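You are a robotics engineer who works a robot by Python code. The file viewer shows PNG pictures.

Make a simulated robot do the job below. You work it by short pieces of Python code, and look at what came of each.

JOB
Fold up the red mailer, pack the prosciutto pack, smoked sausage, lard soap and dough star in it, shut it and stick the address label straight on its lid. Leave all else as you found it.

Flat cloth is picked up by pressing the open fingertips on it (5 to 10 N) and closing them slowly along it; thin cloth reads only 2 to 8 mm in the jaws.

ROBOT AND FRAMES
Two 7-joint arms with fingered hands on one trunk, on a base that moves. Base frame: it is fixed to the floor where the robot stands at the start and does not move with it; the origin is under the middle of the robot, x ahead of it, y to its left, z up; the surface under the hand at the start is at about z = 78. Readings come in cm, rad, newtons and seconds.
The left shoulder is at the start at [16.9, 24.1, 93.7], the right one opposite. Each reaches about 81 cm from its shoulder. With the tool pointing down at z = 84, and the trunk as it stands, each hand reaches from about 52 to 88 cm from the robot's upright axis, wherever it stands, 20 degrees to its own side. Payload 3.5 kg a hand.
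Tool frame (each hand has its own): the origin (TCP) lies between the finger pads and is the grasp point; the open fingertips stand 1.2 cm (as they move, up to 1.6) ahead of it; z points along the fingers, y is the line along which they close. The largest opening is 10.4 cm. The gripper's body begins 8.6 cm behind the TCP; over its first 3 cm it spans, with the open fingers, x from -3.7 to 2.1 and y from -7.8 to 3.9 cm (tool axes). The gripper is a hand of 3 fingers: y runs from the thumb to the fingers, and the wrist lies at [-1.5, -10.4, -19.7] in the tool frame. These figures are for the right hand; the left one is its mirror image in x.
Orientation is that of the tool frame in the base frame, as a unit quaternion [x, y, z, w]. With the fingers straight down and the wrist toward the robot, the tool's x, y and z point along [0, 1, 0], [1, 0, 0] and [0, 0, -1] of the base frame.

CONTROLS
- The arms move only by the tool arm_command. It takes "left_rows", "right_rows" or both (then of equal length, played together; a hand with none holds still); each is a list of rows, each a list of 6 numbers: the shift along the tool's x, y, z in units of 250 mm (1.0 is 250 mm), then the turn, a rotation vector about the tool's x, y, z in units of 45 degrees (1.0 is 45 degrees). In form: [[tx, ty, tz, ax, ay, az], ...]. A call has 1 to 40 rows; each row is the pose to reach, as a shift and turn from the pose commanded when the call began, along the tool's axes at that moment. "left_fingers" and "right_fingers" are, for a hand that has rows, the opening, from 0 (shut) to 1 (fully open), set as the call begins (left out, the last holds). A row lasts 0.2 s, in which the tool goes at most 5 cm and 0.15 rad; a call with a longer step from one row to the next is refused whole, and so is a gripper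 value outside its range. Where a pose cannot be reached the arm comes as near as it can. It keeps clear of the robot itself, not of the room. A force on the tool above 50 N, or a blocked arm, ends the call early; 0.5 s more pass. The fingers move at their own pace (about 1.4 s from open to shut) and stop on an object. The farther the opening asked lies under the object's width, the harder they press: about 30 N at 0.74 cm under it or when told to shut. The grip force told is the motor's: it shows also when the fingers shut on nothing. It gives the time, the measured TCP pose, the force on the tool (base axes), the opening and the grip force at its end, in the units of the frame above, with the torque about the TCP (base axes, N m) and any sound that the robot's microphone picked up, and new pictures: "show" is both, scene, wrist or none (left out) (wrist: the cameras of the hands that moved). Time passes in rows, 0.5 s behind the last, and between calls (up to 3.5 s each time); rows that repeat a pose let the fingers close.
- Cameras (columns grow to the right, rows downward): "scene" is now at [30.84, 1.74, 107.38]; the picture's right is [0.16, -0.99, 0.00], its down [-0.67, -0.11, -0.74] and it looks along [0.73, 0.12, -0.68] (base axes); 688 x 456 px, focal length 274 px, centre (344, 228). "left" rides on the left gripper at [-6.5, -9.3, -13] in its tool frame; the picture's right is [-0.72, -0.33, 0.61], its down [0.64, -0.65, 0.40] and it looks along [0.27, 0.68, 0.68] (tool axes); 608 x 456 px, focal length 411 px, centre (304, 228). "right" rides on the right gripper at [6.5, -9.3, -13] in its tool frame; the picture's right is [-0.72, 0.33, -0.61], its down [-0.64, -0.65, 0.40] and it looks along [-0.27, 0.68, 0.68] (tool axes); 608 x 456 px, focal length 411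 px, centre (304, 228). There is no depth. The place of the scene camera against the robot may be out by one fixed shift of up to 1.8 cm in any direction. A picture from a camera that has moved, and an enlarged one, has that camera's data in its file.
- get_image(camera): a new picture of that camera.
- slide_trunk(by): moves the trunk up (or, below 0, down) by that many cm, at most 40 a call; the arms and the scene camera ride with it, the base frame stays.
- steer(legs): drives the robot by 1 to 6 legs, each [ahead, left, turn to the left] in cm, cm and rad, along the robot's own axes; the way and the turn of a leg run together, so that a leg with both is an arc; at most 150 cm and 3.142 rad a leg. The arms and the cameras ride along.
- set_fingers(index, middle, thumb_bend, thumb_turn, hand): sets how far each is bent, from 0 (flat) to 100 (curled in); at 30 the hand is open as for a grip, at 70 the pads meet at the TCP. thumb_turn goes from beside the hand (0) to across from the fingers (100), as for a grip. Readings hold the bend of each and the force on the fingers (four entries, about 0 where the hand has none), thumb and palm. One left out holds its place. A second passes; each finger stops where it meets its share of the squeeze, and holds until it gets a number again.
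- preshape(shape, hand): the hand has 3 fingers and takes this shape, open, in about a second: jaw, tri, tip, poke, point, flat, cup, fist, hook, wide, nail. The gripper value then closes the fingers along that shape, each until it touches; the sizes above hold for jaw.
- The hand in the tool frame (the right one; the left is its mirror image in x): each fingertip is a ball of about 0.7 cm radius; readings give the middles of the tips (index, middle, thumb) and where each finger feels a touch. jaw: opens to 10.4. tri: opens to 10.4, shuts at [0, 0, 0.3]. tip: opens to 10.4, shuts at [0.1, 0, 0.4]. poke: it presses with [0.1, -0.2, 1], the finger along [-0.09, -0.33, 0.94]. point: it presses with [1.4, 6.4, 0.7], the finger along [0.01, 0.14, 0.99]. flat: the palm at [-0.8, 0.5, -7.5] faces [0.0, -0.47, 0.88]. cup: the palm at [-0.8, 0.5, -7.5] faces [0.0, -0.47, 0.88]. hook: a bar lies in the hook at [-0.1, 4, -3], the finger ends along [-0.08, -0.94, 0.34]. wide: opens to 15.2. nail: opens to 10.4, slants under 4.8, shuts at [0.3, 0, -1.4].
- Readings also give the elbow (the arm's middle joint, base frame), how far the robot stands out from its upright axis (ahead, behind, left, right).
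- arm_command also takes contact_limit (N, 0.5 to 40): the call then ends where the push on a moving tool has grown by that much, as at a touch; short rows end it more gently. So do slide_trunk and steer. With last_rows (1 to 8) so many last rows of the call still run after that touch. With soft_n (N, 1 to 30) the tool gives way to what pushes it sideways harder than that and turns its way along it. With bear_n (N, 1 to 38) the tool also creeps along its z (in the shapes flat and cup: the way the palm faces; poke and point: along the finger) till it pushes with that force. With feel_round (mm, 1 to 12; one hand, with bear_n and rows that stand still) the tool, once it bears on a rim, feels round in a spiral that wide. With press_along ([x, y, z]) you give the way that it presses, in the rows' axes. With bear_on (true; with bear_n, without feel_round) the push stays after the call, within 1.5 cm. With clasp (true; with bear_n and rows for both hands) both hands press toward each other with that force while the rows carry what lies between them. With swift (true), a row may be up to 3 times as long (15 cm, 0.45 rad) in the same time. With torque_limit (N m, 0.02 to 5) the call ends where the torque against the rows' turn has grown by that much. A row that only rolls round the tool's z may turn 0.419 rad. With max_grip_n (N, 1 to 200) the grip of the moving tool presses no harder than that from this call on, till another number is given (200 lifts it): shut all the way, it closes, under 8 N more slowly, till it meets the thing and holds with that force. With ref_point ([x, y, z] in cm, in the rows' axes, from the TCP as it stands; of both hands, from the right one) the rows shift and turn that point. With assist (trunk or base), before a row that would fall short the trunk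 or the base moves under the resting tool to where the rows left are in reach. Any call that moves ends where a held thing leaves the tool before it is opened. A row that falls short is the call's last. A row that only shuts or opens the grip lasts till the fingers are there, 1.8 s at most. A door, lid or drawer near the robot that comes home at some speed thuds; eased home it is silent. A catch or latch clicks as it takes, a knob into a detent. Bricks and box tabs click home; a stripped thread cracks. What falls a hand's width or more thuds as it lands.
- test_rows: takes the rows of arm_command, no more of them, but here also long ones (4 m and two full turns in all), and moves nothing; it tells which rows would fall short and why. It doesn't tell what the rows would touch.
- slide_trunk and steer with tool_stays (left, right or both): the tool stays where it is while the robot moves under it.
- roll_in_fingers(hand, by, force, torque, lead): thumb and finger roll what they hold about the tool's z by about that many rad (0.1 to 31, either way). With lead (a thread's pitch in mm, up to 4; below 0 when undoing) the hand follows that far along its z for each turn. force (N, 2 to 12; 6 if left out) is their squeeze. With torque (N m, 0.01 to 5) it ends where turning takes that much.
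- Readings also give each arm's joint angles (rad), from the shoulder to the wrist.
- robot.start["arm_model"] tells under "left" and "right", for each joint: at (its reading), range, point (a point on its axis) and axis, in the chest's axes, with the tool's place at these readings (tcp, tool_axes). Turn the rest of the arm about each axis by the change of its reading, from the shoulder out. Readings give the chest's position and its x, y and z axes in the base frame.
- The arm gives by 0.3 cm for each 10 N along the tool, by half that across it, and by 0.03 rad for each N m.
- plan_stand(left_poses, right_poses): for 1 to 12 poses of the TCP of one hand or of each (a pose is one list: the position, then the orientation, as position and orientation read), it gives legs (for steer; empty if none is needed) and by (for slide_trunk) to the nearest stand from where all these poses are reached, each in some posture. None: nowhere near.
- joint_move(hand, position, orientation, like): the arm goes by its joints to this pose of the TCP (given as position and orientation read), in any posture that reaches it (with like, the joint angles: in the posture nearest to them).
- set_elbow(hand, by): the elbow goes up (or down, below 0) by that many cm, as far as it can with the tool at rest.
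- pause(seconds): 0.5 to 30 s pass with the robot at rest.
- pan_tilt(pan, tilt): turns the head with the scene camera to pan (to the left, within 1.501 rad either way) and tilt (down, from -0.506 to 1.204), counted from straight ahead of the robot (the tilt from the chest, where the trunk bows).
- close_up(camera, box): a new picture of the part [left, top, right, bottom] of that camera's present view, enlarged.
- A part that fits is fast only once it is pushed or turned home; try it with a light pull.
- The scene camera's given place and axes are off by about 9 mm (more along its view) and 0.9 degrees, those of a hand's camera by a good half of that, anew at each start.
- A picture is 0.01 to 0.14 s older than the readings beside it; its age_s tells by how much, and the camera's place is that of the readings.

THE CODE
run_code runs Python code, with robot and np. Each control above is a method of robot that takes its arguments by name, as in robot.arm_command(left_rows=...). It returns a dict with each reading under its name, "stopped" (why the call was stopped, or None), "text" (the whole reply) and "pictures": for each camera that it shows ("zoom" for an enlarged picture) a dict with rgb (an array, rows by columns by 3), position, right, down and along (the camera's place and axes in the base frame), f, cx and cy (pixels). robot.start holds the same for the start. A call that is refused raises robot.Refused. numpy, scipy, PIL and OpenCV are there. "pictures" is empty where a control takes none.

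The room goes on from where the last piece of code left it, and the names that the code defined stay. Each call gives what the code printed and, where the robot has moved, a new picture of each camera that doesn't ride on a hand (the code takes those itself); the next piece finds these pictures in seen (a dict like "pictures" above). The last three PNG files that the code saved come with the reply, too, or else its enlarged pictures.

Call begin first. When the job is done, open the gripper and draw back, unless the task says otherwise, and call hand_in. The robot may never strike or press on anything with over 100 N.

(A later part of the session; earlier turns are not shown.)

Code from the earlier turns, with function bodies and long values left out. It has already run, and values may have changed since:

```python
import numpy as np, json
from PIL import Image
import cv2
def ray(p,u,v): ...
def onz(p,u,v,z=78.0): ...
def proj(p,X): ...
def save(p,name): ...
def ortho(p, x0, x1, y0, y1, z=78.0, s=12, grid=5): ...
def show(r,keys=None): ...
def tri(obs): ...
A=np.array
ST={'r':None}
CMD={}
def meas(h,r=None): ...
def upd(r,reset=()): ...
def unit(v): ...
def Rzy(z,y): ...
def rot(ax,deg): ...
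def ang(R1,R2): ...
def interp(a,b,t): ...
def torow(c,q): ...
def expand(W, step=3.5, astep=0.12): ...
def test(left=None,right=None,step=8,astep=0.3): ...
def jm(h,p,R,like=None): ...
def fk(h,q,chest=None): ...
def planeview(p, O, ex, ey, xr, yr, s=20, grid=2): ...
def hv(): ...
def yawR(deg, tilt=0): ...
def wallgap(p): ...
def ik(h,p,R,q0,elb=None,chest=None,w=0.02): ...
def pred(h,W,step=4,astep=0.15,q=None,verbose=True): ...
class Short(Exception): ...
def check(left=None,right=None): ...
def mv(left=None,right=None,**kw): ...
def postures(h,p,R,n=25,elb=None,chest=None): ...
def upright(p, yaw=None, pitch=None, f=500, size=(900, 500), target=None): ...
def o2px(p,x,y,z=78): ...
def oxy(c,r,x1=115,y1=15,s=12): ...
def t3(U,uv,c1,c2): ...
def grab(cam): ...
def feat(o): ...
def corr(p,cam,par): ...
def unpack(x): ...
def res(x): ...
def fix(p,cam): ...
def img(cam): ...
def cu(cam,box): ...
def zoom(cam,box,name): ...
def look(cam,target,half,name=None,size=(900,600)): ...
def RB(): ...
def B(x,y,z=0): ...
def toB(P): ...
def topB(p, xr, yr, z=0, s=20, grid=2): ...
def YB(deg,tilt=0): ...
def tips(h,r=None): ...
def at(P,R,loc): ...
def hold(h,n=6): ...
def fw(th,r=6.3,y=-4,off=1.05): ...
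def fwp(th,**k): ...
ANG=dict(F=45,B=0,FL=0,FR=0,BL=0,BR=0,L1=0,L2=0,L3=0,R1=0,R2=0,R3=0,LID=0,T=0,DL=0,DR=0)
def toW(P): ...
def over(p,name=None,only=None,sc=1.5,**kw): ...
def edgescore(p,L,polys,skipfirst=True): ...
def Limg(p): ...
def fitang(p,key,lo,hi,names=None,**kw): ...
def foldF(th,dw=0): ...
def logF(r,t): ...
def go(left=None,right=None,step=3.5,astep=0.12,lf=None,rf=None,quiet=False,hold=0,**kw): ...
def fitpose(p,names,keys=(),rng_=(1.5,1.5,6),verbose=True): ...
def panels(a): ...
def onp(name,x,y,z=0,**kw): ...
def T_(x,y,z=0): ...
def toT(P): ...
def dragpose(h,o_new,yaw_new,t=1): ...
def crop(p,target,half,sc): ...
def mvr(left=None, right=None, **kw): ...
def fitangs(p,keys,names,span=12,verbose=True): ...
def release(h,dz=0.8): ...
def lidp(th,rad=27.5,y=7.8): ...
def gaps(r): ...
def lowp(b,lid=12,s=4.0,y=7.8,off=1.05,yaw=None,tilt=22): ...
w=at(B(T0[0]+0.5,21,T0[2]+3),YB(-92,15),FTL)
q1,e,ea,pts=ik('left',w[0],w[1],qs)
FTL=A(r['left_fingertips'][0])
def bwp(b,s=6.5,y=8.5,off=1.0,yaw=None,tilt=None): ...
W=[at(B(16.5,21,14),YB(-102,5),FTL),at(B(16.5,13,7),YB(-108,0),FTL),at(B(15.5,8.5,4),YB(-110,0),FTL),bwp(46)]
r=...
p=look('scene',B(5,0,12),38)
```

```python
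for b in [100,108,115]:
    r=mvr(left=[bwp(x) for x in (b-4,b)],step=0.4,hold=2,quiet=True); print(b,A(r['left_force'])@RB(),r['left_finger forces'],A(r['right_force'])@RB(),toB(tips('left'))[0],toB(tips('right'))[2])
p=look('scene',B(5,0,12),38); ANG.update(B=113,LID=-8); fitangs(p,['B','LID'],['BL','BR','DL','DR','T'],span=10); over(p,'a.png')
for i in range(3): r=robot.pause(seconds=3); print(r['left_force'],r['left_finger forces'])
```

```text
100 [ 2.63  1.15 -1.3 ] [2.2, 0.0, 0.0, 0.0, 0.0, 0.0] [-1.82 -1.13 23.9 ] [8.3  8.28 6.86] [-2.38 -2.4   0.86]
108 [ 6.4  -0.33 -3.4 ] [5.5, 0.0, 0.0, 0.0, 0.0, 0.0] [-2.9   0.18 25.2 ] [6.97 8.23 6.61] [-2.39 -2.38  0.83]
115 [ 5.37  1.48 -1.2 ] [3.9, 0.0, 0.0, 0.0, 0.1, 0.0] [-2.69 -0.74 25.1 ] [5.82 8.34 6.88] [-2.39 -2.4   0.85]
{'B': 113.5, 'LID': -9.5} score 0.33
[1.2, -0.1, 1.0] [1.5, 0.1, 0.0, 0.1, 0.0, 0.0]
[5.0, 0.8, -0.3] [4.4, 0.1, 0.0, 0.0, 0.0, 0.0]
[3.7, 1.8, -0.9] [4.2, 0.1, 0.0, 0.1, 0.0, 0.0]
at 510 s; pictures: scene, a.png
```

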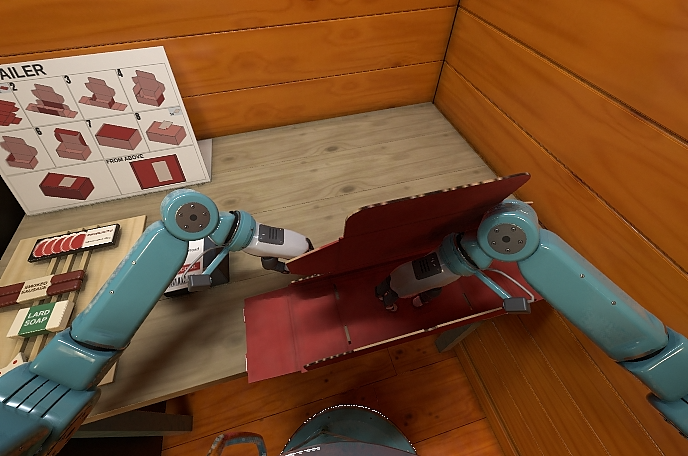

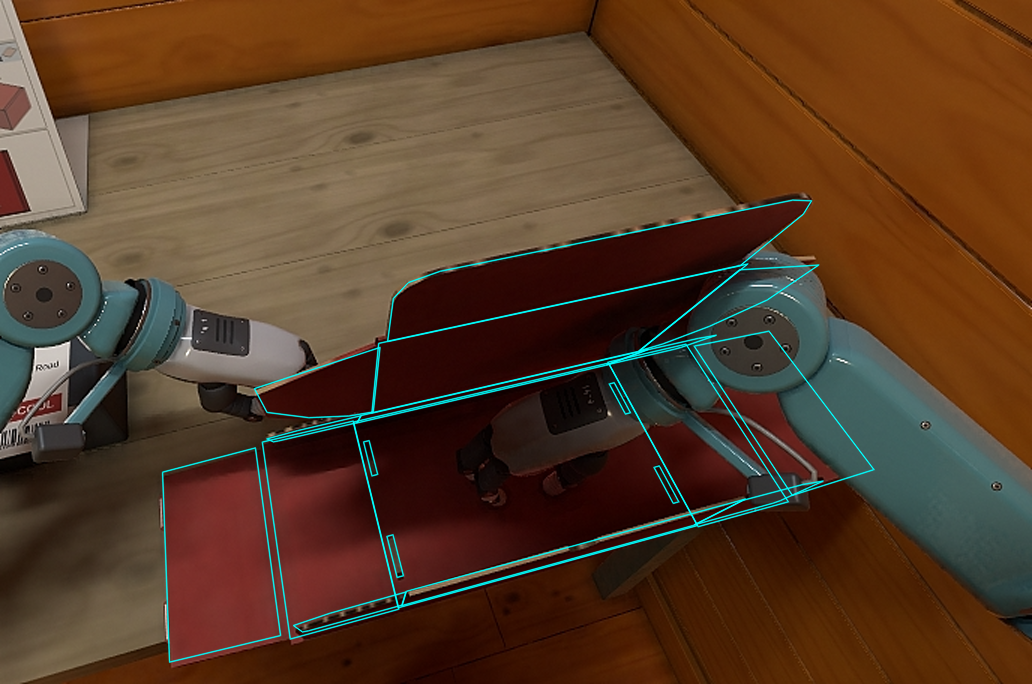

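```python
def backoffB():
    P0,R0=CMD['left']
    r=mvr(left=[(P0+RB()@[d,0,-0.1*d],R0) for d in (2,4,6.5)],step=0.5,hold=2,quiet=True); print(r['left_finger forces'])
    robot.pause(seconds=3)
    p=look('scene',B(5,0,12),38); ANG.update(B=88,LID=8); fitangs(p,['B','LID'],['BL','BR','DL','DR','T'],span=14); over(p,'a.png')
backoffB()
```

```text
[0.0, 0.0, 0.0, 0.0, 0.1, 0.1]
{'B': 83.7, 'LID': 2.4} score 0.36
at 517 s; pictures: scene, a.png
```

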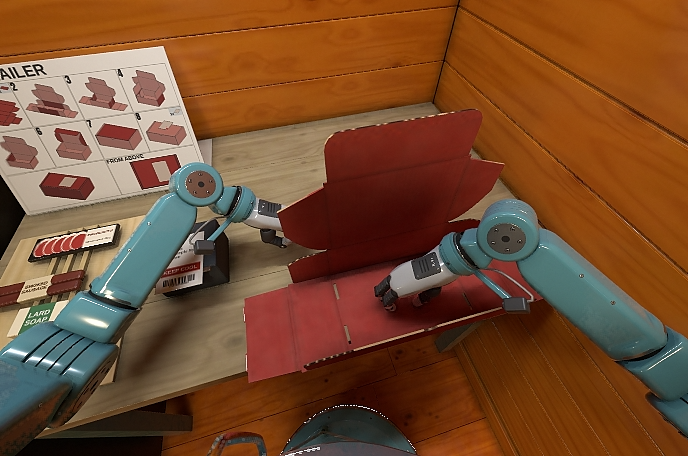

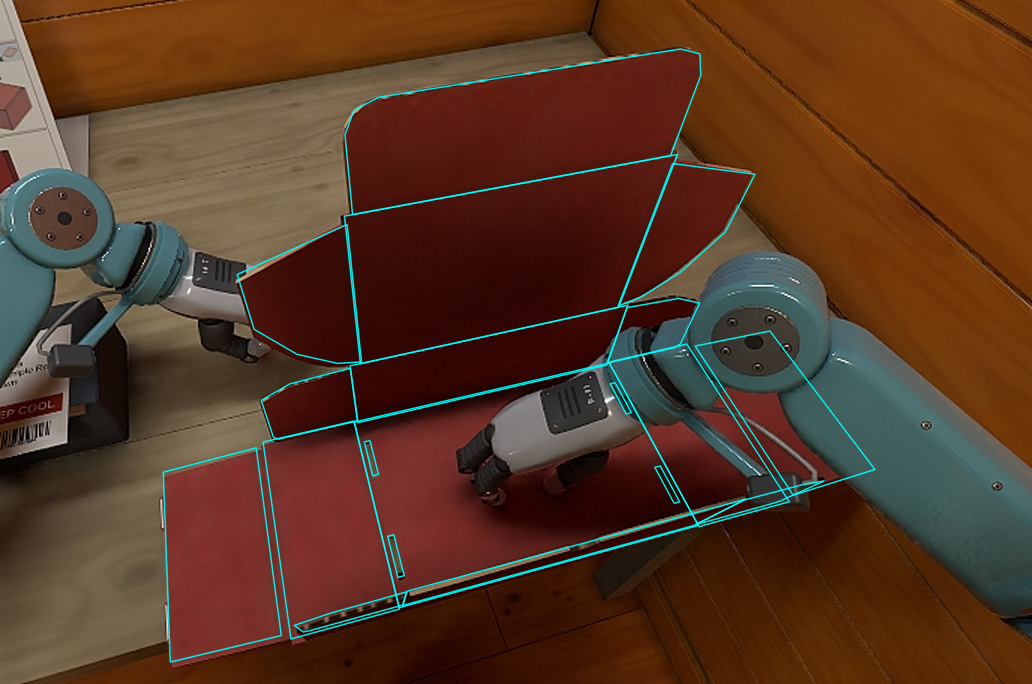

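```python
r=mvr(left=[bwp(x) for x in (80,90,100,110,115,119)],step=0.5,hold=2,quiet=True); print(A(r['left_force'])@RB(),r['left_finger forces'])
p=look('scene',B(5,0,12),38); ANG.update(B=117,LID=-13); fitangs(p,['B','LID'],['BL','BR','DL','DR','T'],span=6)
robot.pause(seconds=6)
backoffB()
```

```text
[ 1.91 -0.99  2.3 ] [2.5, 0.0, 0.0, 0.0, 0.1, 0.1]
{'B': 112.9, 'LID': -8.5} score 0.32
[0.0, 0.1, 0.1, 0.0, 0.0, 0.0]
{'B': 85.4, 'LID': 0.0} score 0.34
at 534 s; pictures: scene, a.png
```

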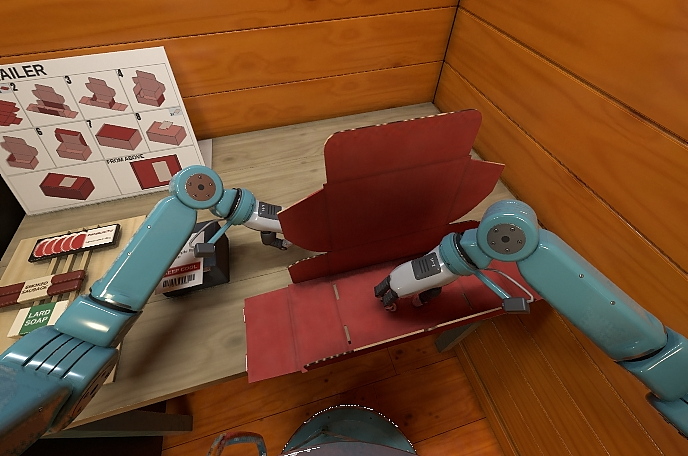

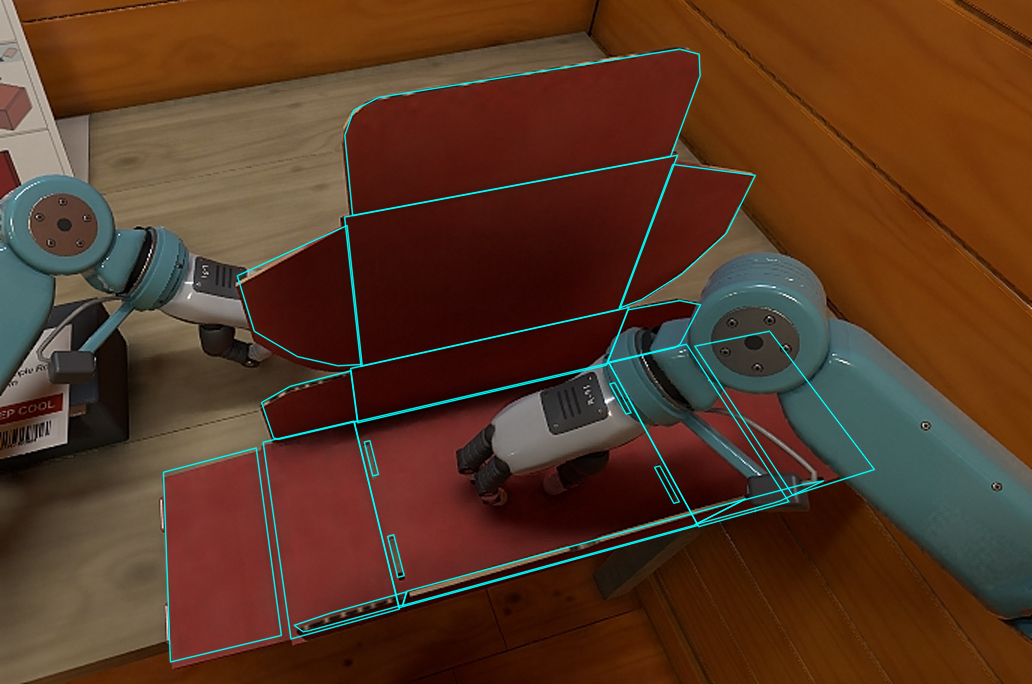

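```python
from scipy.optimize import brentq
def chain(base,tip,L,k,sign):
    base=A(base,float); tip=A(tip,float); d=tip-base; D=np.linalg.norm(d); e1=d/D
    e2=unit(np.cross([1,0,0],e1))*sign
    def pts(q):
        a=np.cumsum([0,q,k*q]); return np.vstack([[0,0],np.cumsum(np.c_[np.cos(a),np.sin(a)]*A(L)[:,None],0)])
    q=0 if D>=sum(L) else brentq(lambda q:np.linalg.norm(pts(q)[-1])-D,0,2.2) if np.linalg.norm(pts(2.2)[-1])<D else 2.2
    P=pts(q); P*=D/np.linalg.norm(P[-1]); a=-np.arctan2(P[-1,1],P[-1,0]); P=P@A([[np.cos(a),np.sin(a)],[-np.sin(a),np.cos(a)]])
    return base+P[:,:1]*e1+P[:,1:]*e2
def spheres(h,tp=None):
    tp=A(tp if tp is not None else ST['r'][h+'_fingertips'],float).copy(); m=1 if h=='right' else -1; tp[:,0]*=m; S=[]
    def cap(n,a,b,r0,r1=None):
        r1=r1 or r0; N=max(2,int(np.linalg.norm(A(b)-A(a))/0.7)+1)
        for t in np.linspace(0,1,N): S.append((n,A(a)+(A(b)-A(a))*t,r0+(r1-r0)*t))
    for n,b,t,L in [('index',(1.0,3.2,-7.9),tp[0],[4.7,2.6,1.6]),('middle',(-1.1,3.4,-8.3),tp[1],[5.0,3.0,1.7])]:
        J=chain(b,t,L,0.75,1); cap(n+'1',J[0],J[1],0.9,0.8); cap(n+'2',J[1],J[2],0.75); cap(n+'3',J[2],J[3],0.72)
    J=chain((0.3,-2.8,-9.7),tp[2],[4.6,3.9,2.3],1.3,-1); cap('thumb1',J[0]+(J[1]-J[0])*0.2,J[1]-(J[1]-J[0])*0.2,1.5); cap('thumb2',J[1],J[2],1.05,0.85); cap('thumb3',J[2],J[3],0.8)
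    for x in (-1.4,0.9): cap('palm',(x,2.3,-8.5),(x,-4,-12.4),1.3,1.8)
    cap('flange',(-1.5,-5.7,-14),(-1.5,-7.5,-16),3.1); S.append(('wrist',A([-1.5,-10.4,-19.7]),4.5))
    S.append(('camera',A([6.9,-10.3,-14]),2.4)); cap('strut',(1,-7.5,-14),(6,-10,-14),0.7)
    return [s[0] for s in S],A([s[1]*[m,1,1] for s in S]),A([s[2] for s in S])
def dpoly(X,poly):
    n=unit(np.cross(poly[1]-poly[0],poly[-1]-poly[0])); hgt=(X-poly[0])@n; Q=X-hgt[:,None]*n
    ins=np.ones(len(X),bool); de=np.full(len(X),1e9); c=poly.mean(0)
    for i in range(len(poly)):
        a,b=poly[i],poly[(i+1)%len(poly)]; e=b-a; m=np.cross(n,e); m*=np.sign((c-a)@m)
        ins&=(Q-a)@m>=0; t=np.clip((X-a)@e/(e@e),0,1); de=np.minimum(de,np.linalg.norm(X-a-t[:,None]*e,axis=1))
    return np.where(ins,np.abs(hgt),de)
def dbox(X,lo,hi): return np.linalg.norm(np.maximum(np.maximum(A(lo)-X,X-A(hi)),0),axis=1)
def clear(h,pose,thr=1.0,tp=None,other=True,**kw):
    nm,C,Rd=spheres(h,tp); X=C@pose[1].T+pose[0]; a=dict(ANG); a.update(kw); out={}
    XB_=toB(X); XT=toT(X); D={n:dpoly(XB_,p)-0.15 for n,p in panels(a).items() if not n.startswith('slot')}
    D['disp']=dbox(XT,(16.8,35.1,0),(27.5,47,7.5)); D['label']=dbox(XT,(13.4,37.2,7.6),(25,45,7.8))
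    D['table']=dbox(XT,(0,-36,-3),(70,85,0)); D['wall']=wallgap(X)+1; D['card']=dbox(XT,(40,38,0),(60,85,35))
    for n,d in D.items():
        g=d-Rd; i=g.argmin()
        if g[i]<thr: out[n]='%s %.1f'%(nm[i],g[i])
    if other:
        o='left' if h=='right' else 'right'; po=CMD[o] if other is True else other; n2,C2,R2=spheres(o); X2=C2@po[1].T+po[0]
        G=np.linalg.norm(X[:,None]-X2[None],axis=2)-Rd[:,None]-R2[None]; i,j=np.unravel_index(G.argmin(),G.shape)
        if G[i,j]<thr+1.5: out['other']='%s-%s %.1f'%(nm[i],n2[j],G[i,j])
    return out
def draw_hand(o,p,h,sc=1.5,pose=None):
    nm,C,Rd=spheres(h); pose=pose or meas(h); X=C@pose[1].T+pose[0]
    for x,r_ in zip(X,Rd):
        z=(x-p['position'])@p['along']; uv=proj(p,x)*sc; cv2.circle(o,(int(uv[0]),int(uv[1])),int(r_*p['f']/z*sc),(255,255,0),1)
    return o
p=look('scene',B(5,3,12),40); o=over(p,only=['none']); draw_hand(o,p,'left'); draw_hand(o,p,'right'); Image.fromarray(o).save('a.png')
def earp(name,e,r=5.6,z=2.3,off=1.0,yaw=None,tilt=-22,tp=None):
    sx=1 if name[0]=='B' else -1; s=1 if name[1]=='L' else -1
    P=onp(name,sx*(7.9+z),s*(12.05+r),-off,**{name:e})
    return at(P,YB(yaw,tilt),FTL if tp is None else tp)
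for e in [-10,0,20,45,70,90,120]:
    print(e,clear('left',earp('BL',e,yaw=-86),BL=max(e,0)))
```

```text
-10 {'BL': 'index1 0.6'}
0 {'BL': 'index1 -0.3'}
20 {'BL': 'index2 0.0'}
45 {'BL': 'index2 0.1'}
70 {'BL': 'index2 0.1'}
90 {'BL': 'index2 0.1'}
120 {'BL': 'index2 0.2'}
at 534 s; pictures: a.png
```

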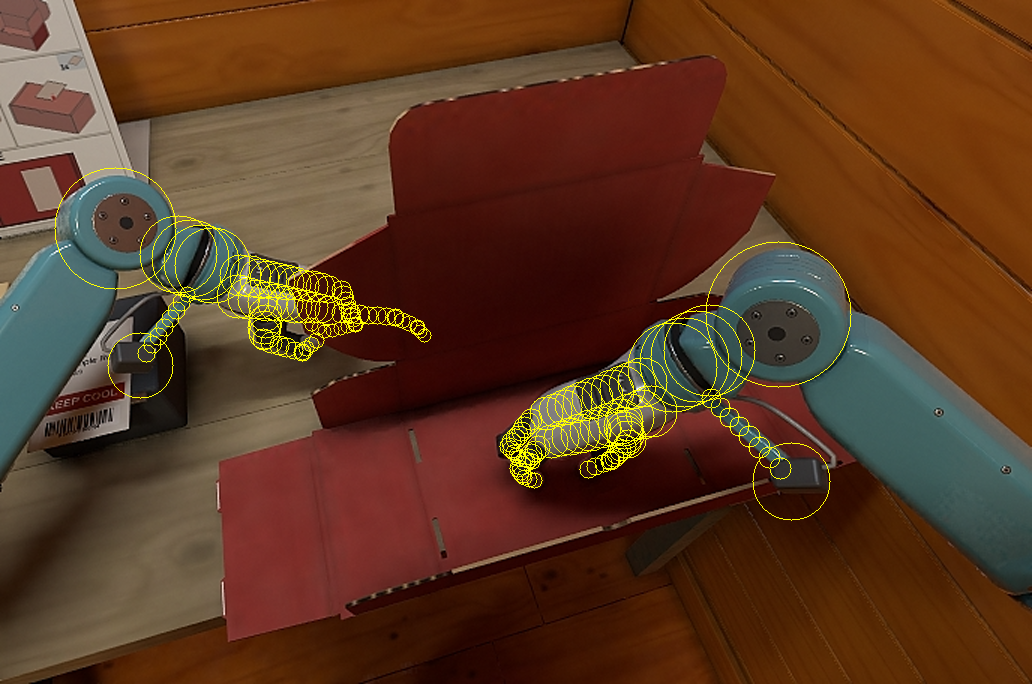

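```python
def pathclear(h,W,thr=0.8,skip=(),step=1.5,**kw):
    P=expand({h:list(W)},step,0.1)[h]; worst={}
    for q in P:
        for k,v in clear(h,q,thr,**kw).items():
            if k in skip: continue
            if k not in worst or float(v.split()[-1])<float(worst[k].split()[-1]): worst[k]=v
    return worst
W=[at(B(12.5,14,6),YB(-95,-8),FTL),at(B(11.5,17.6,2.6),YB(-90,-22),FTL),earp('BL',-6,yaw=-90)]
print(pathclear('left',W)); pred('left',W+[earp('BL',e,yaw=-88) for e in range(0,121,15)])
r=mv(left=W,step=1.2,quiet=True)
for e in [20,45,70,95,116]:
    r=mvr(left=[earp('BL',x,yaw=-88) for x in (e-16,e-8,e)],step=0.5,hold=2,quiet=True); print(e,A(r['left_force'])@RB(),r['left_finger forces'],toB(tips('left'))[0])
    if e==45: p=look('scene',B(3,12,5),18); over(p,'b.png',BL=45)
robot.pause(seconds=4)
p=look('scene',B(3,12,5),18); print(fitang(p,'BL',90,135)); over(p,'a.png',BL=116)
```

```text
{'BL': 'index1 0.4'}
left err 0.00 0.000 wall 60.0 q [ 0.6   0.38 -0.74  2.1   0.75 -1.85 -0.26] elb [49.92 25.7  92.26] wrist [ 61.76   3.44 104.4 ]
20 [ 0.69 -0.17  0.3 ] [0.5, 0.1, 0.0, 0.0, 0.1, 0.1] [ 7.11 17.67  2.33]
45 [ 0.29 -0.13 -0.5 ] [0.3, 0.0, 0.1, 0.0, 0.1, 0.0] [ 5.81 16.63  2.73]
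70 [-0.54  0.66  0.4 ] [0.9, 0.1, 0.0, 0.2, 0.1, 0.0] [ 3.75 15.13  2.35]
95 [-0.06  0.41  0.8 ] [1.0, 0.0, 0.1, 0.1, 0.0, 0.0] [ 2.41 11.68  2.91]
116 [-0.52  0.85  0.5 ] [0.6, 0.0, 0.1, 0.0, 0.0, 0.0] [1.58 9.79 3.31]
(np.float64(114.5), np.float64(0.35))
at 552 s; pictures: scene, b.png, a.png
```

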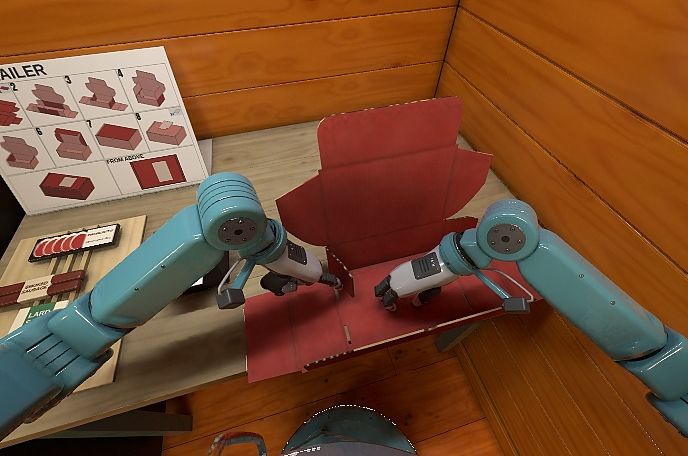

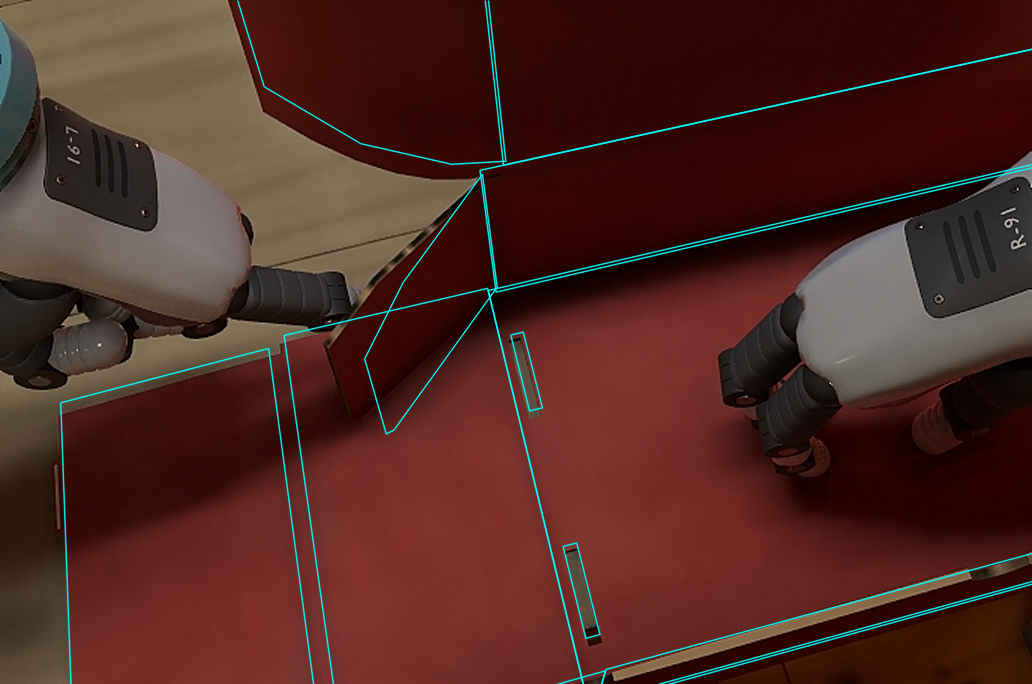

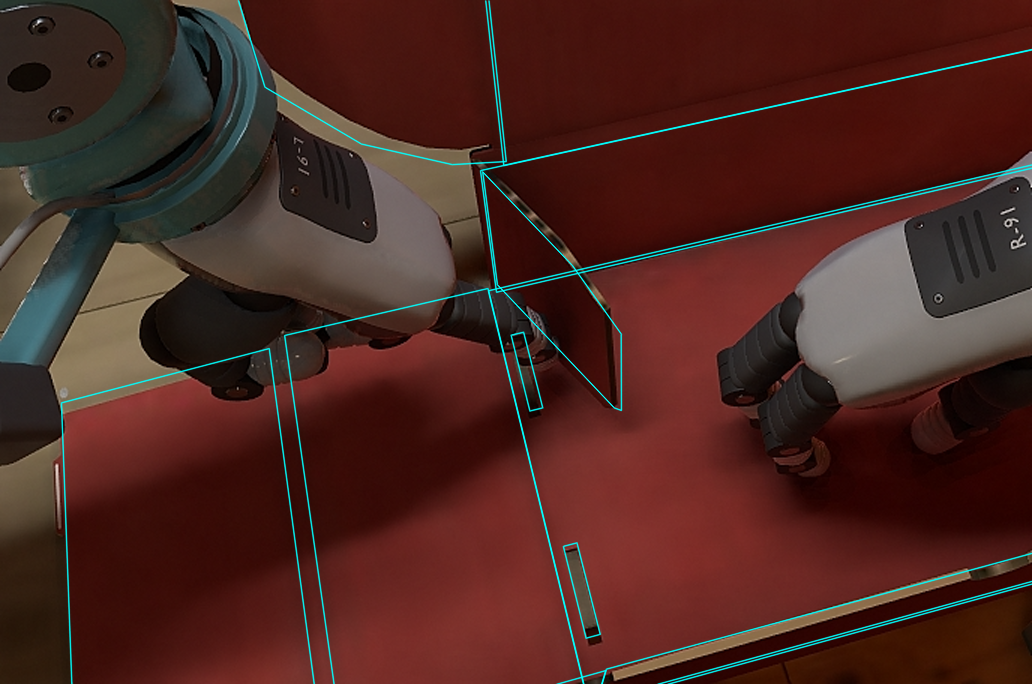

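```python
P0,R0=CMD['left']
r=mvr(left=[(P0+RB()@[0,d,0],R0) for d in (3,7)],step=0.7,quiet=True); print(r['left_finger forces'])
r=mv(left=(P0+RB()@[-3,10,3],R0),quiet=True)
p=look('scene',B(3,6,10),34); fitpose(p,['L1','L3','slotL1','slotL2'],rng_=(0.5,0.5,1.5)); ANG['BL']=86
fitangs(p,['B','LID'],['DL','DR','T','LID'],span=6)
p=look('scene',B(3,10,5),18); fitangs(p,['BL'],['BL'],span=15); over(p,'a.png')
```

```text
[0.0, 0.1, 0.0, 0.0, 0.1, 0.1]
fit [ 58.86 -19.18  78.3 ] 6.78 {} score 0.38
{'B': 80.8, 'LID': -5.5} score 0.23
{'BL': 88.0} score 0.47
at 556 s; pictures: scene, a.png
```

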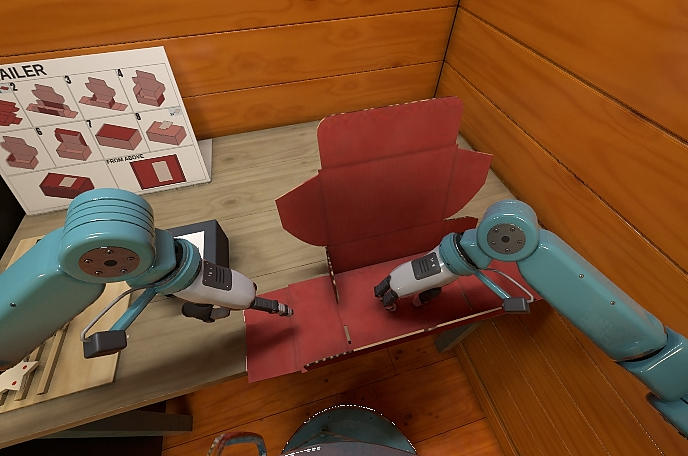

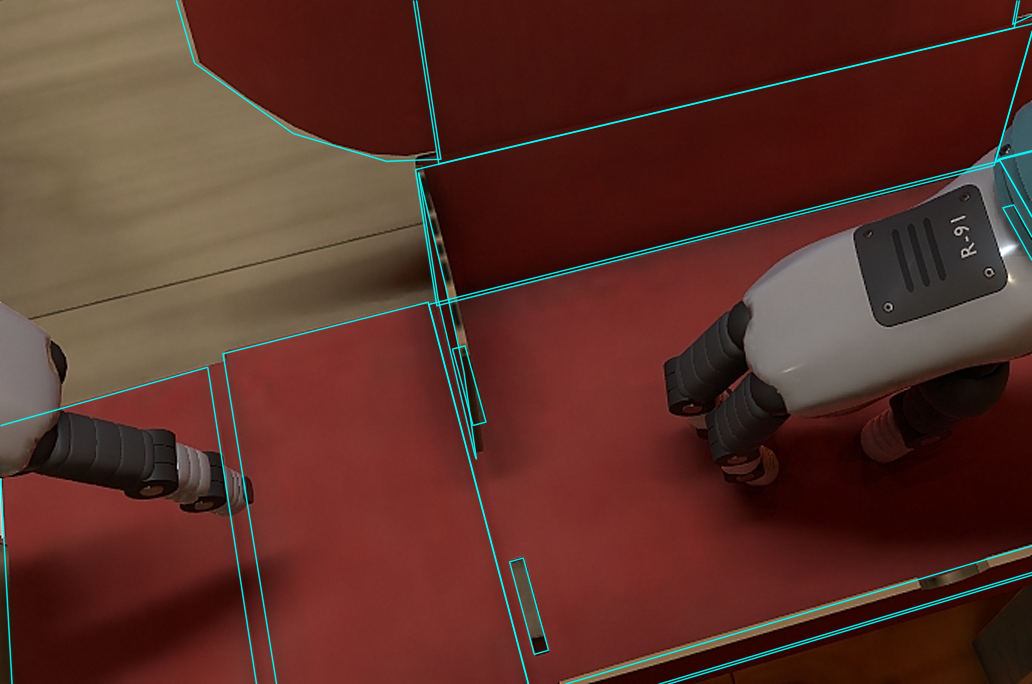

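```python
ANG.update(B=79,LID=-4,BL=89)
r=release('right',0.6)
r=mv(right=[(B(1,0,2.2),YB(80,0)),(B(1,0,1.5),YB(80,0))],step=1,quiet=True)
r=hold('right',20)
def fwl(f,s=5.0,y=7,off=1.0,yaw=-50,tilt=None):
    P=onp('F',-7.9-s,y,-off,F=f); return at(P,YB(yaw,0 if tilt is None else tilt),FTL)
W=[at(B(-2,22,12),YB(-85,-10),FTL),at(B(-12,20,12),YB(-65,0),FTL),at(B(-12.5,9,6),YB(-50,0),FTL),fwl(70)]
print(pathclear('left',W)); pred('left',W); print(check(left=W))
print([clear('left',fwl(f),F=f) for f in (80,100,120)])
p=look('scene',B(-6,4,5),24); print(fitang(p,'F',76,100,names=['F','FL'])); over(p,'a.png')
```

```text
resync right 1.09 0.004
L p=[56.45 10.92 85.22] F=[-0.2 -0.2  0. ] w=8.57 ff=[0.  0.1 0.1 0.  0.  0. ] elb=[47.16 37.1  96.93]
R p=[ 59.94 -18.94  79.35] F=[-2.5 -0.7 20.8] w=3.31 ff=[ 6.   0.   0.1  0.  14.4  0.1] elb=[ 37.76 -44.21  93.4 ]
right joints allow a turn about the tool's z of: [1.92, -2.967]
stops so far: 1
{}
left err 7.52 0.392 wall 61.2 q [-0.99 -0.34 -0.67  2.5  -0.37 -0.96 -0.65] elb [  8.43  10.72 103.66] wrist [34.85  2.36 99.78]
(False, 'left hand would fall short: row 1, 2, 3, 4, 5, 6, 7, 8, 9 (row 1: joint 4 at its end (1 is at the shoulder); short by 0.6 cm and 0.017 rad; no clear posture reaches the last pose from here; it does with the base -7.1 cm ahead and 7.1 to the left and the trunk moved by 15.0; with assist the robot looks for a place from which the rows are in reach)\nleft fingertips at the last pose, as now bent (base frame): [[47.6, -13.3, 82.5], [41.7, -5.0, 84.7], [40.8, -6.1, 84.1]]')
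[{'F': 'index2 0.2'}, {'F': 'index3 0.2'}, {'F': 'index3 0.2'}]
(np.float64(84.5), np.float64(0.36))
at 560 s; pictures: scene, a.png
```

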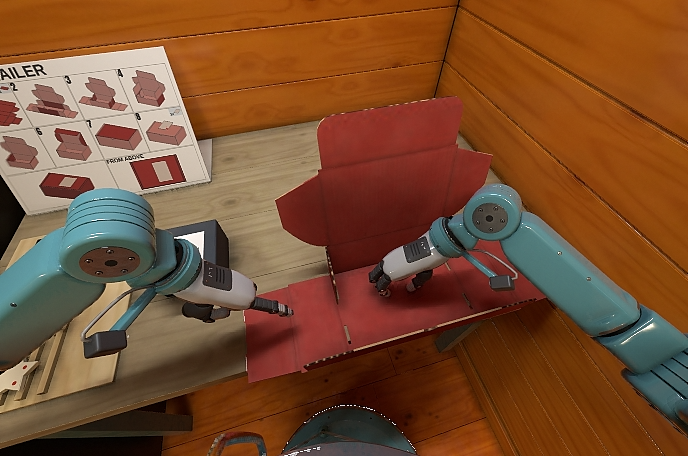

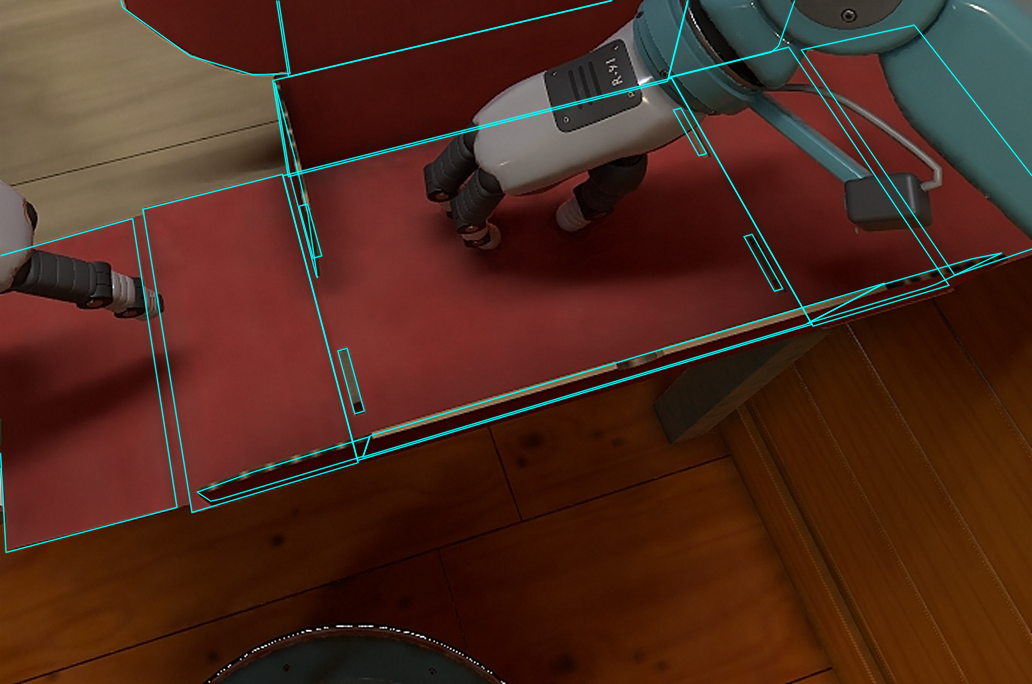

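```python
ANG['F']=84.5
r=release('right',0.6)
r=robot.slide_trunk(by=7,tool_stays='both'); upd(r,['left','right']); show(r); print(r['chest position'],gaps(r))
r=robot.steer(legs=[[-7,0,0]],tool_stays='both'); upd(r,['left','right']); show(r); print(r['chest position'],gaps(r),toB(tips('right')))
W=[at(B(-2,22,10),YB(-88,-10),FTL),at(B(-11,19,10),YB(-88,-10),FTL),at(B(-11,17.6,2.6),YB(-88,-10),FTL),earp('FL',-6,yaw=-88,tilt=-10)]
print(pathclear('left',W)); pred('left',W); print(check(left=W))
for e in [0,20,45,70,90,120]: print(e,clear('left',earp('FL',e,yaw=-88,tilt=-10),FL=e))
```

```text
resync right 0.73 0.002
L p=[56.51 10.72 85.08] F=[0.1 0.  0.2] w=8.57 ff=[0. 0. 0. 0. 0. 0.] elb=[ 43.4   36.88 102.71]
R p=[ 59.97 -19.05  79.79] F=[-0.2  0.3 -0.6] w=3.21 ff=[0.1 0.  0.1 0.  0.  0. ] elb=[ 35.84 -42.51  99.47]
stops so far: 1
[26.8, -4.46, 124.54] (np.float64(19.3), np.float64(28.8))
L p=[56.54 10.77 85.13] F=[ 0.6 -0.6  0.8] w=8.57 ff=[0.  0.  0.1 0.  0.  0. ] elb=[ 40.77  35.26 102.7 ]
R p=[ 59.85 -19.18  79.78] F=[-0.4  0.2  0.5] w=3.21 ff=[0.1 0.  0.1 0.  0.  0. ] elb=[ 34.41 -38.9  101.23]
stops so far: 1
[20.15, -3.48, 124.57] (np.float64(22.9), np.float64(28.7)) [[ 0.91  2.13  1.12]
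 [ 2.5   1.91  1.07]
 [ 0.53 -2.47  1.14]]
{'FL': 'index1 0.2'}
left err 0.00 0.000 wall 71.5 q [ 0.16  0.71 -0.71  2.16  0.74 -1.23 -0.4 ] elb [ 32.    37.56 100.49] wrist [ 47.43  14.21 100.77]
(True, 'every row is in reach\nleft fingertips at the last pose, as now bent (base frame): [[47.3, -2.6, 80.4], [47.9, 7.1, 84.3], [46.4, 6.8, 83.7]]')
0 {'FL': 'index1 -0.4'}
20 {'FL': 'index2 0.0'}
45 {'FL': 'index2 0.2'}
70 {'FL': 'index3 0.2'}
90 {'FL': 'index3 0.2'}
120 {'FL': 'index3 0.2'}
at 565 s; pictures: scene
```

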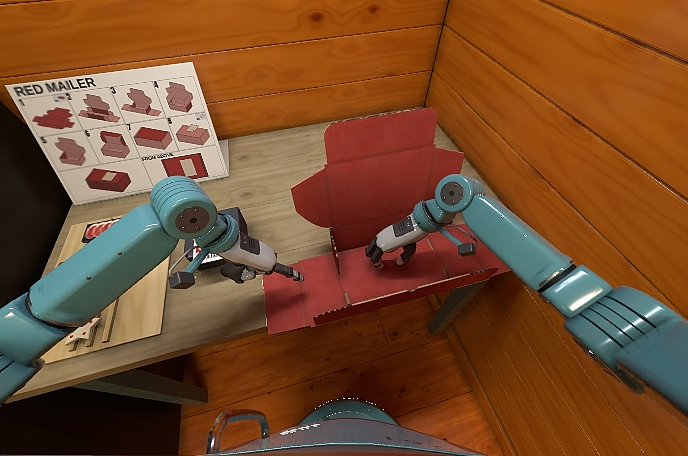

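```python
r=mv(right=(B(1,0,1.4),YB(80,0)),step=0.5,quiet=True)
r=hold('right',20)
def fle(e): return earp('FL',e,yaw=np.interp(e,[0,60],[-78,-88]),tilt=-12,z=2.5)
W=[at(B(-2,22,10),YB(-88,-10),FTL),at(B(-11.5,19,10.5),YB(-80,-10),FTL),at(B(-11.5,17.6,2.8),YB(-78,-12),FTL),fle(-6)]
print(pathclear('left',W))
r=mv(left=W,step=2,quiet=True)
for e in [20,45,70,95,116]:
    r=mvr(left=[fle(x) for x in (e-16,e-8,e)],step=0.5,hold=2,quiet=True); print(e,r['left_finger forces'],toB(tips('left'))[0])
robot.pause(seconds=4)
p=look('scene',B(-3,10,5),18); print(fitang(p,'FL',90,135)); over(p,'b.png',FL=116)
P0,R0=CMD['left']
r=mvr(left=[(P0+RB()@[0,d,0],R0) for d in (3,7)],step=0.7,quiet=True); print(r['left_finger forces'])
r=mv(left=(P0+RB()@[0,11,3],R0),quiet=True)
p=look('scene',B(-1,8,5),18); ANG['FL']=88; fitangs(p,['FL','F'],['FL','F'],span=8); over(p,'a.png')
```

```text
L p=[56.36 10.98 85.21] F=[-0.2  0.8 -0.7] w=8.57 ff=[0. 0. 0. 0. 0. 0.] elb=[ 40.77  35.26 102.7 ]
R p=[ 60.07 -19.04  79.33] F=[-3.6 -2.3 20.7] w=3.13 ff=[ 9.4  0.   0.   0.1 11.7  0. ] elb=[ 34.55 -38.37 101.48]
right joints allow a turn about the tool's z of: [1.92, -1.222]
stops so far: 1
{'FL': 'index1 0.4'}
20 [1.2, 0.0, 0.0, 0.0, 0.0, 0.0] [-7.01 17.93  2.68]
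45 [0.8, 0.0, 0.0, 0.0, 0.1, 0.0] [-5.02 16.7   2.94]
70 [1.0, 0.0, 0.1, 0.0, 0.0, 0.1] [-3.55 15.07  2.93]
95 [0.9, 0.0, 0.1, 0.1, 0.1, 0.1] [-1.41 12.2   3.59]
116 [0.6, 0.0, 0.0, 0.0, 0.0, 0.1] [-2.47 11.27  2.37]
(np.float64(108.5), np.float64(0.29))
[0.0, 0.0, 0.0, 0.0, 0.1, 0.1]
{'FL': 83.4, 'F': 74.6} score 0.37
at 591 s; pictures: scene, b.png, a.png
```

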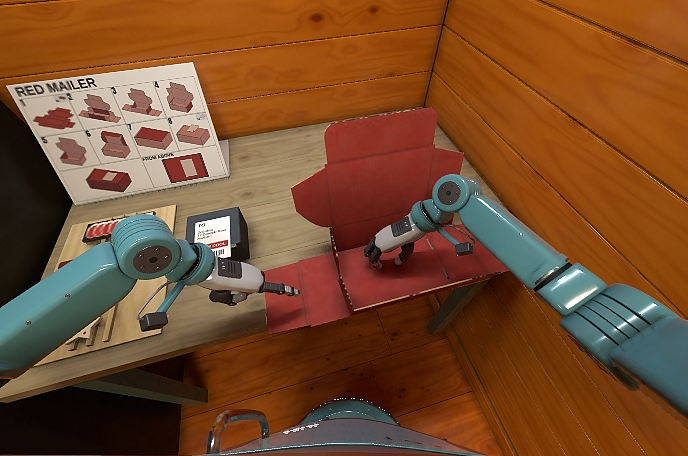

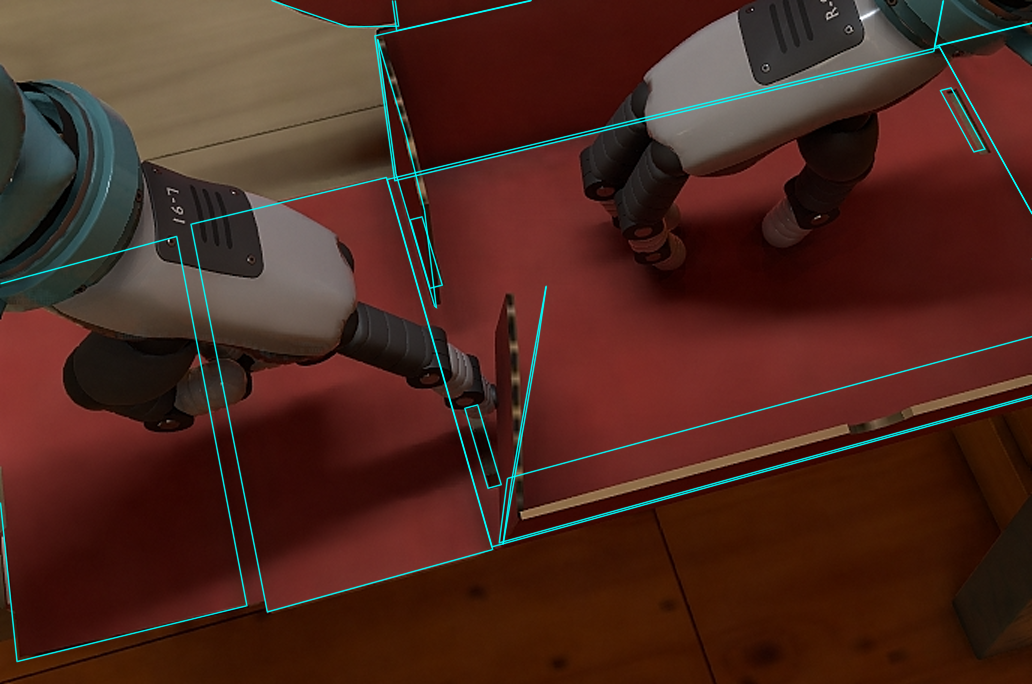

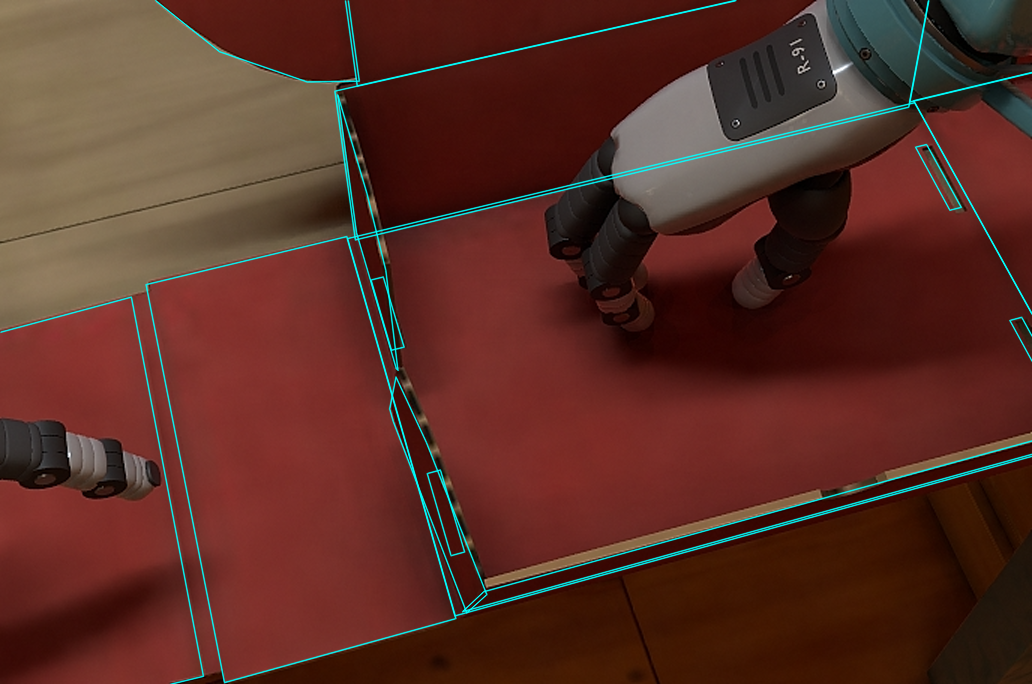

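```python
ANG.update(F=77,FL=85)
r=release('right',0.6)
r=mv(right=[(B(-1.5,-3,2.2),YB(80,0)),(B(-1.5,-3,1.45),YB(80,0))],step=1,quiet=True)
r=hold('right',24); print(toT(B(-8,19)),toT(B(-8,29)))
def sl(a,r_=6.5,x=-6.6,off=1.0,yaw=-45,tilt=None):
    P=onp('L1',x,12.35+r_,-off,L1=a); return at(P,YB(yaw,np.interp(a,[0,50,90],[28,22,15]) if tilt is None else tilt),FTL)
W=[at(B(-11,23,7),YB(-60,5),FTL),at(B(-12,23,-2),YB(-45,28),FTL),at(B(-6.6,18.85,-2),YB(-45,28),FTL)]
print(pathclear('left',W,0.9)); pred('left',W+[sl(a) for a in range(0,91,15)]); print(check(left=W+[sl(a) for a in range(0,91,15)]))
for a in [0,15,30,60,88]: print(a,clear('left',sl(a),L1=a))
```

```text
resync right 0.79 0.010
L p=[53.05 12.06 83.8 ] F=[0.  0.5 0.4] w=8.58 ff=[0.  0.1 0.1 0.1 0.  0. ] elb=[ 35.64  39.8  103.95]
R p=[ 57.81 -22.11  79.32] F=[-3.5 -3.2 26.5] w=3.17 ff=[ 7.3  0.2  0.1  0.  18.6  0. ] elb=[ 32.3  -41.2  101.04]
right joints allow a turn about the tool's z of: [1.92, -2.094]
stops so far: 1
[-2.85 22.85  0.3 ] [-2.84 32.85  0.3 ]
{'L1': 'index2 -0.3', 'L3': 'index2 0.1', 'table': 'index3 0.8'}
left err 0.00 0.000 wall 68.6 q [-0.54  0.14 -0.42  2.22 -0.02 -0.68 -0.16] elb [10.35 25.46 98.66] wrist [33.61 10.12 96.06]
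(True, 'every row is in reach\nleft fingertips at the last pose, as now bent (base frame): [[50.6, -6.6, 84.6], [43.9, 1.4, 84.2], [43.1, 0.0, 83.7]]')
0 {'L1': 'index2 -0.8', 'L3': 'index2 0.1', 'table': 'index3 0.8'}
15 {'L1': 'index2 -0.8', 'L3': 'index2 -0.3'}
30 {'L1': 'index2 -0.5', 'L3': 'index2 -0.3'}
60 {'L1': 'index2 0.2', 'L3': 'index2 0.4'}
88 {'FL': 'index3 0.5', 'L1': 'index3 0.2'}
at 595 s; pictures: scene
```

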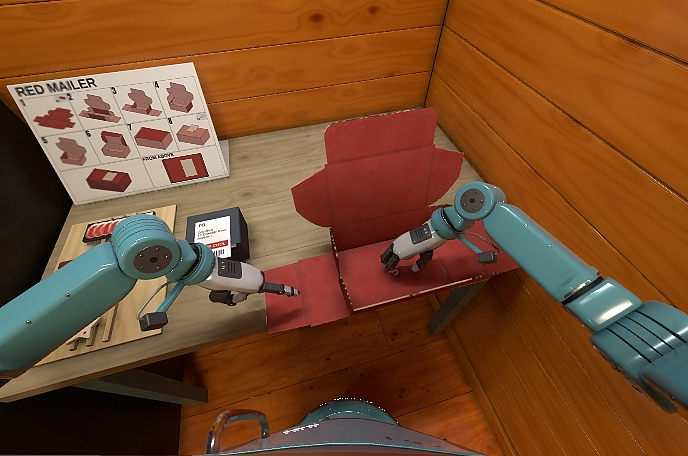

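```python
W=[at(B(-11,23,7),YB(-60,5),FTL),at(B(-12,23,-2.6),YB(-45,30),FTL),at(B(-6.7,18.6,-2.6),YB(-45,30),FTL)]
r=mv(left=W,step=2,quiet=True); print(toB(tips('left'))[0],r['left_finger forces'])
def sl(a,r_=6.2,x=-6.6,off=1.0,yaw=-45):
    P=onp('L1',x,12.35+r_,-off,L1=a); return at(P,YB(yaw,np.interp(a,[0,50,90],[30,24,15])),FTL)
for a in [10,25,45,65,80]:
    r=mvr(left=[sl(x) for x in (a-12,a-6,a)],step=0.5,hold=2,quiet=True); print(a,A(r['left_force'])@RB(),r['left_finger forces'],toB(tips('left'))[0],toB(tips('right'))[2])
p=look('scene',B(0,10,7),22); over(p,'a.png',L1=80)
```

```text
[-6.88 18.88 -2.71] [0.0, 0.0, 0.0, 0.0, 0.0, 0.0]
10 [-0.96  1.22 -0.4 ] [0.8, 0.0, 0.1, 0.0, 0.0, 0.0] [-6.71 19.02 -0.15] [-1.79 -5.17  0.76]
25 [-0.48  0.16 -1.4 ] [1.4, 0.1, 0.0, 0.0, 0.0, 0.0] [-6.46 18.69  1.99] [-1.66 -5.03  0.78]
45 [-0.51  0.77 -0.9 ] [1.1, 0.0, 0.0, 0.0, 0.0, 0.1] [-6.3  17.99  4.17] [-1.66 -5.02  0.77]
65 [-0.34  0.54 -0.3 ] [1.1, 0.0, 0.0, 0.1, 0.0, 0.0] [-6.83 15.91  4.67] [-1.66 -5.03  0.77]
80 [-0.65  1.29  0.4 ] [1.2, 0.0, 0.0, 0.0, 0.0, 0.1] [-7.11 13.78  6.74] [-1.78 -5.1   0.93]
at 611 s; pictures: scene, a.png
```

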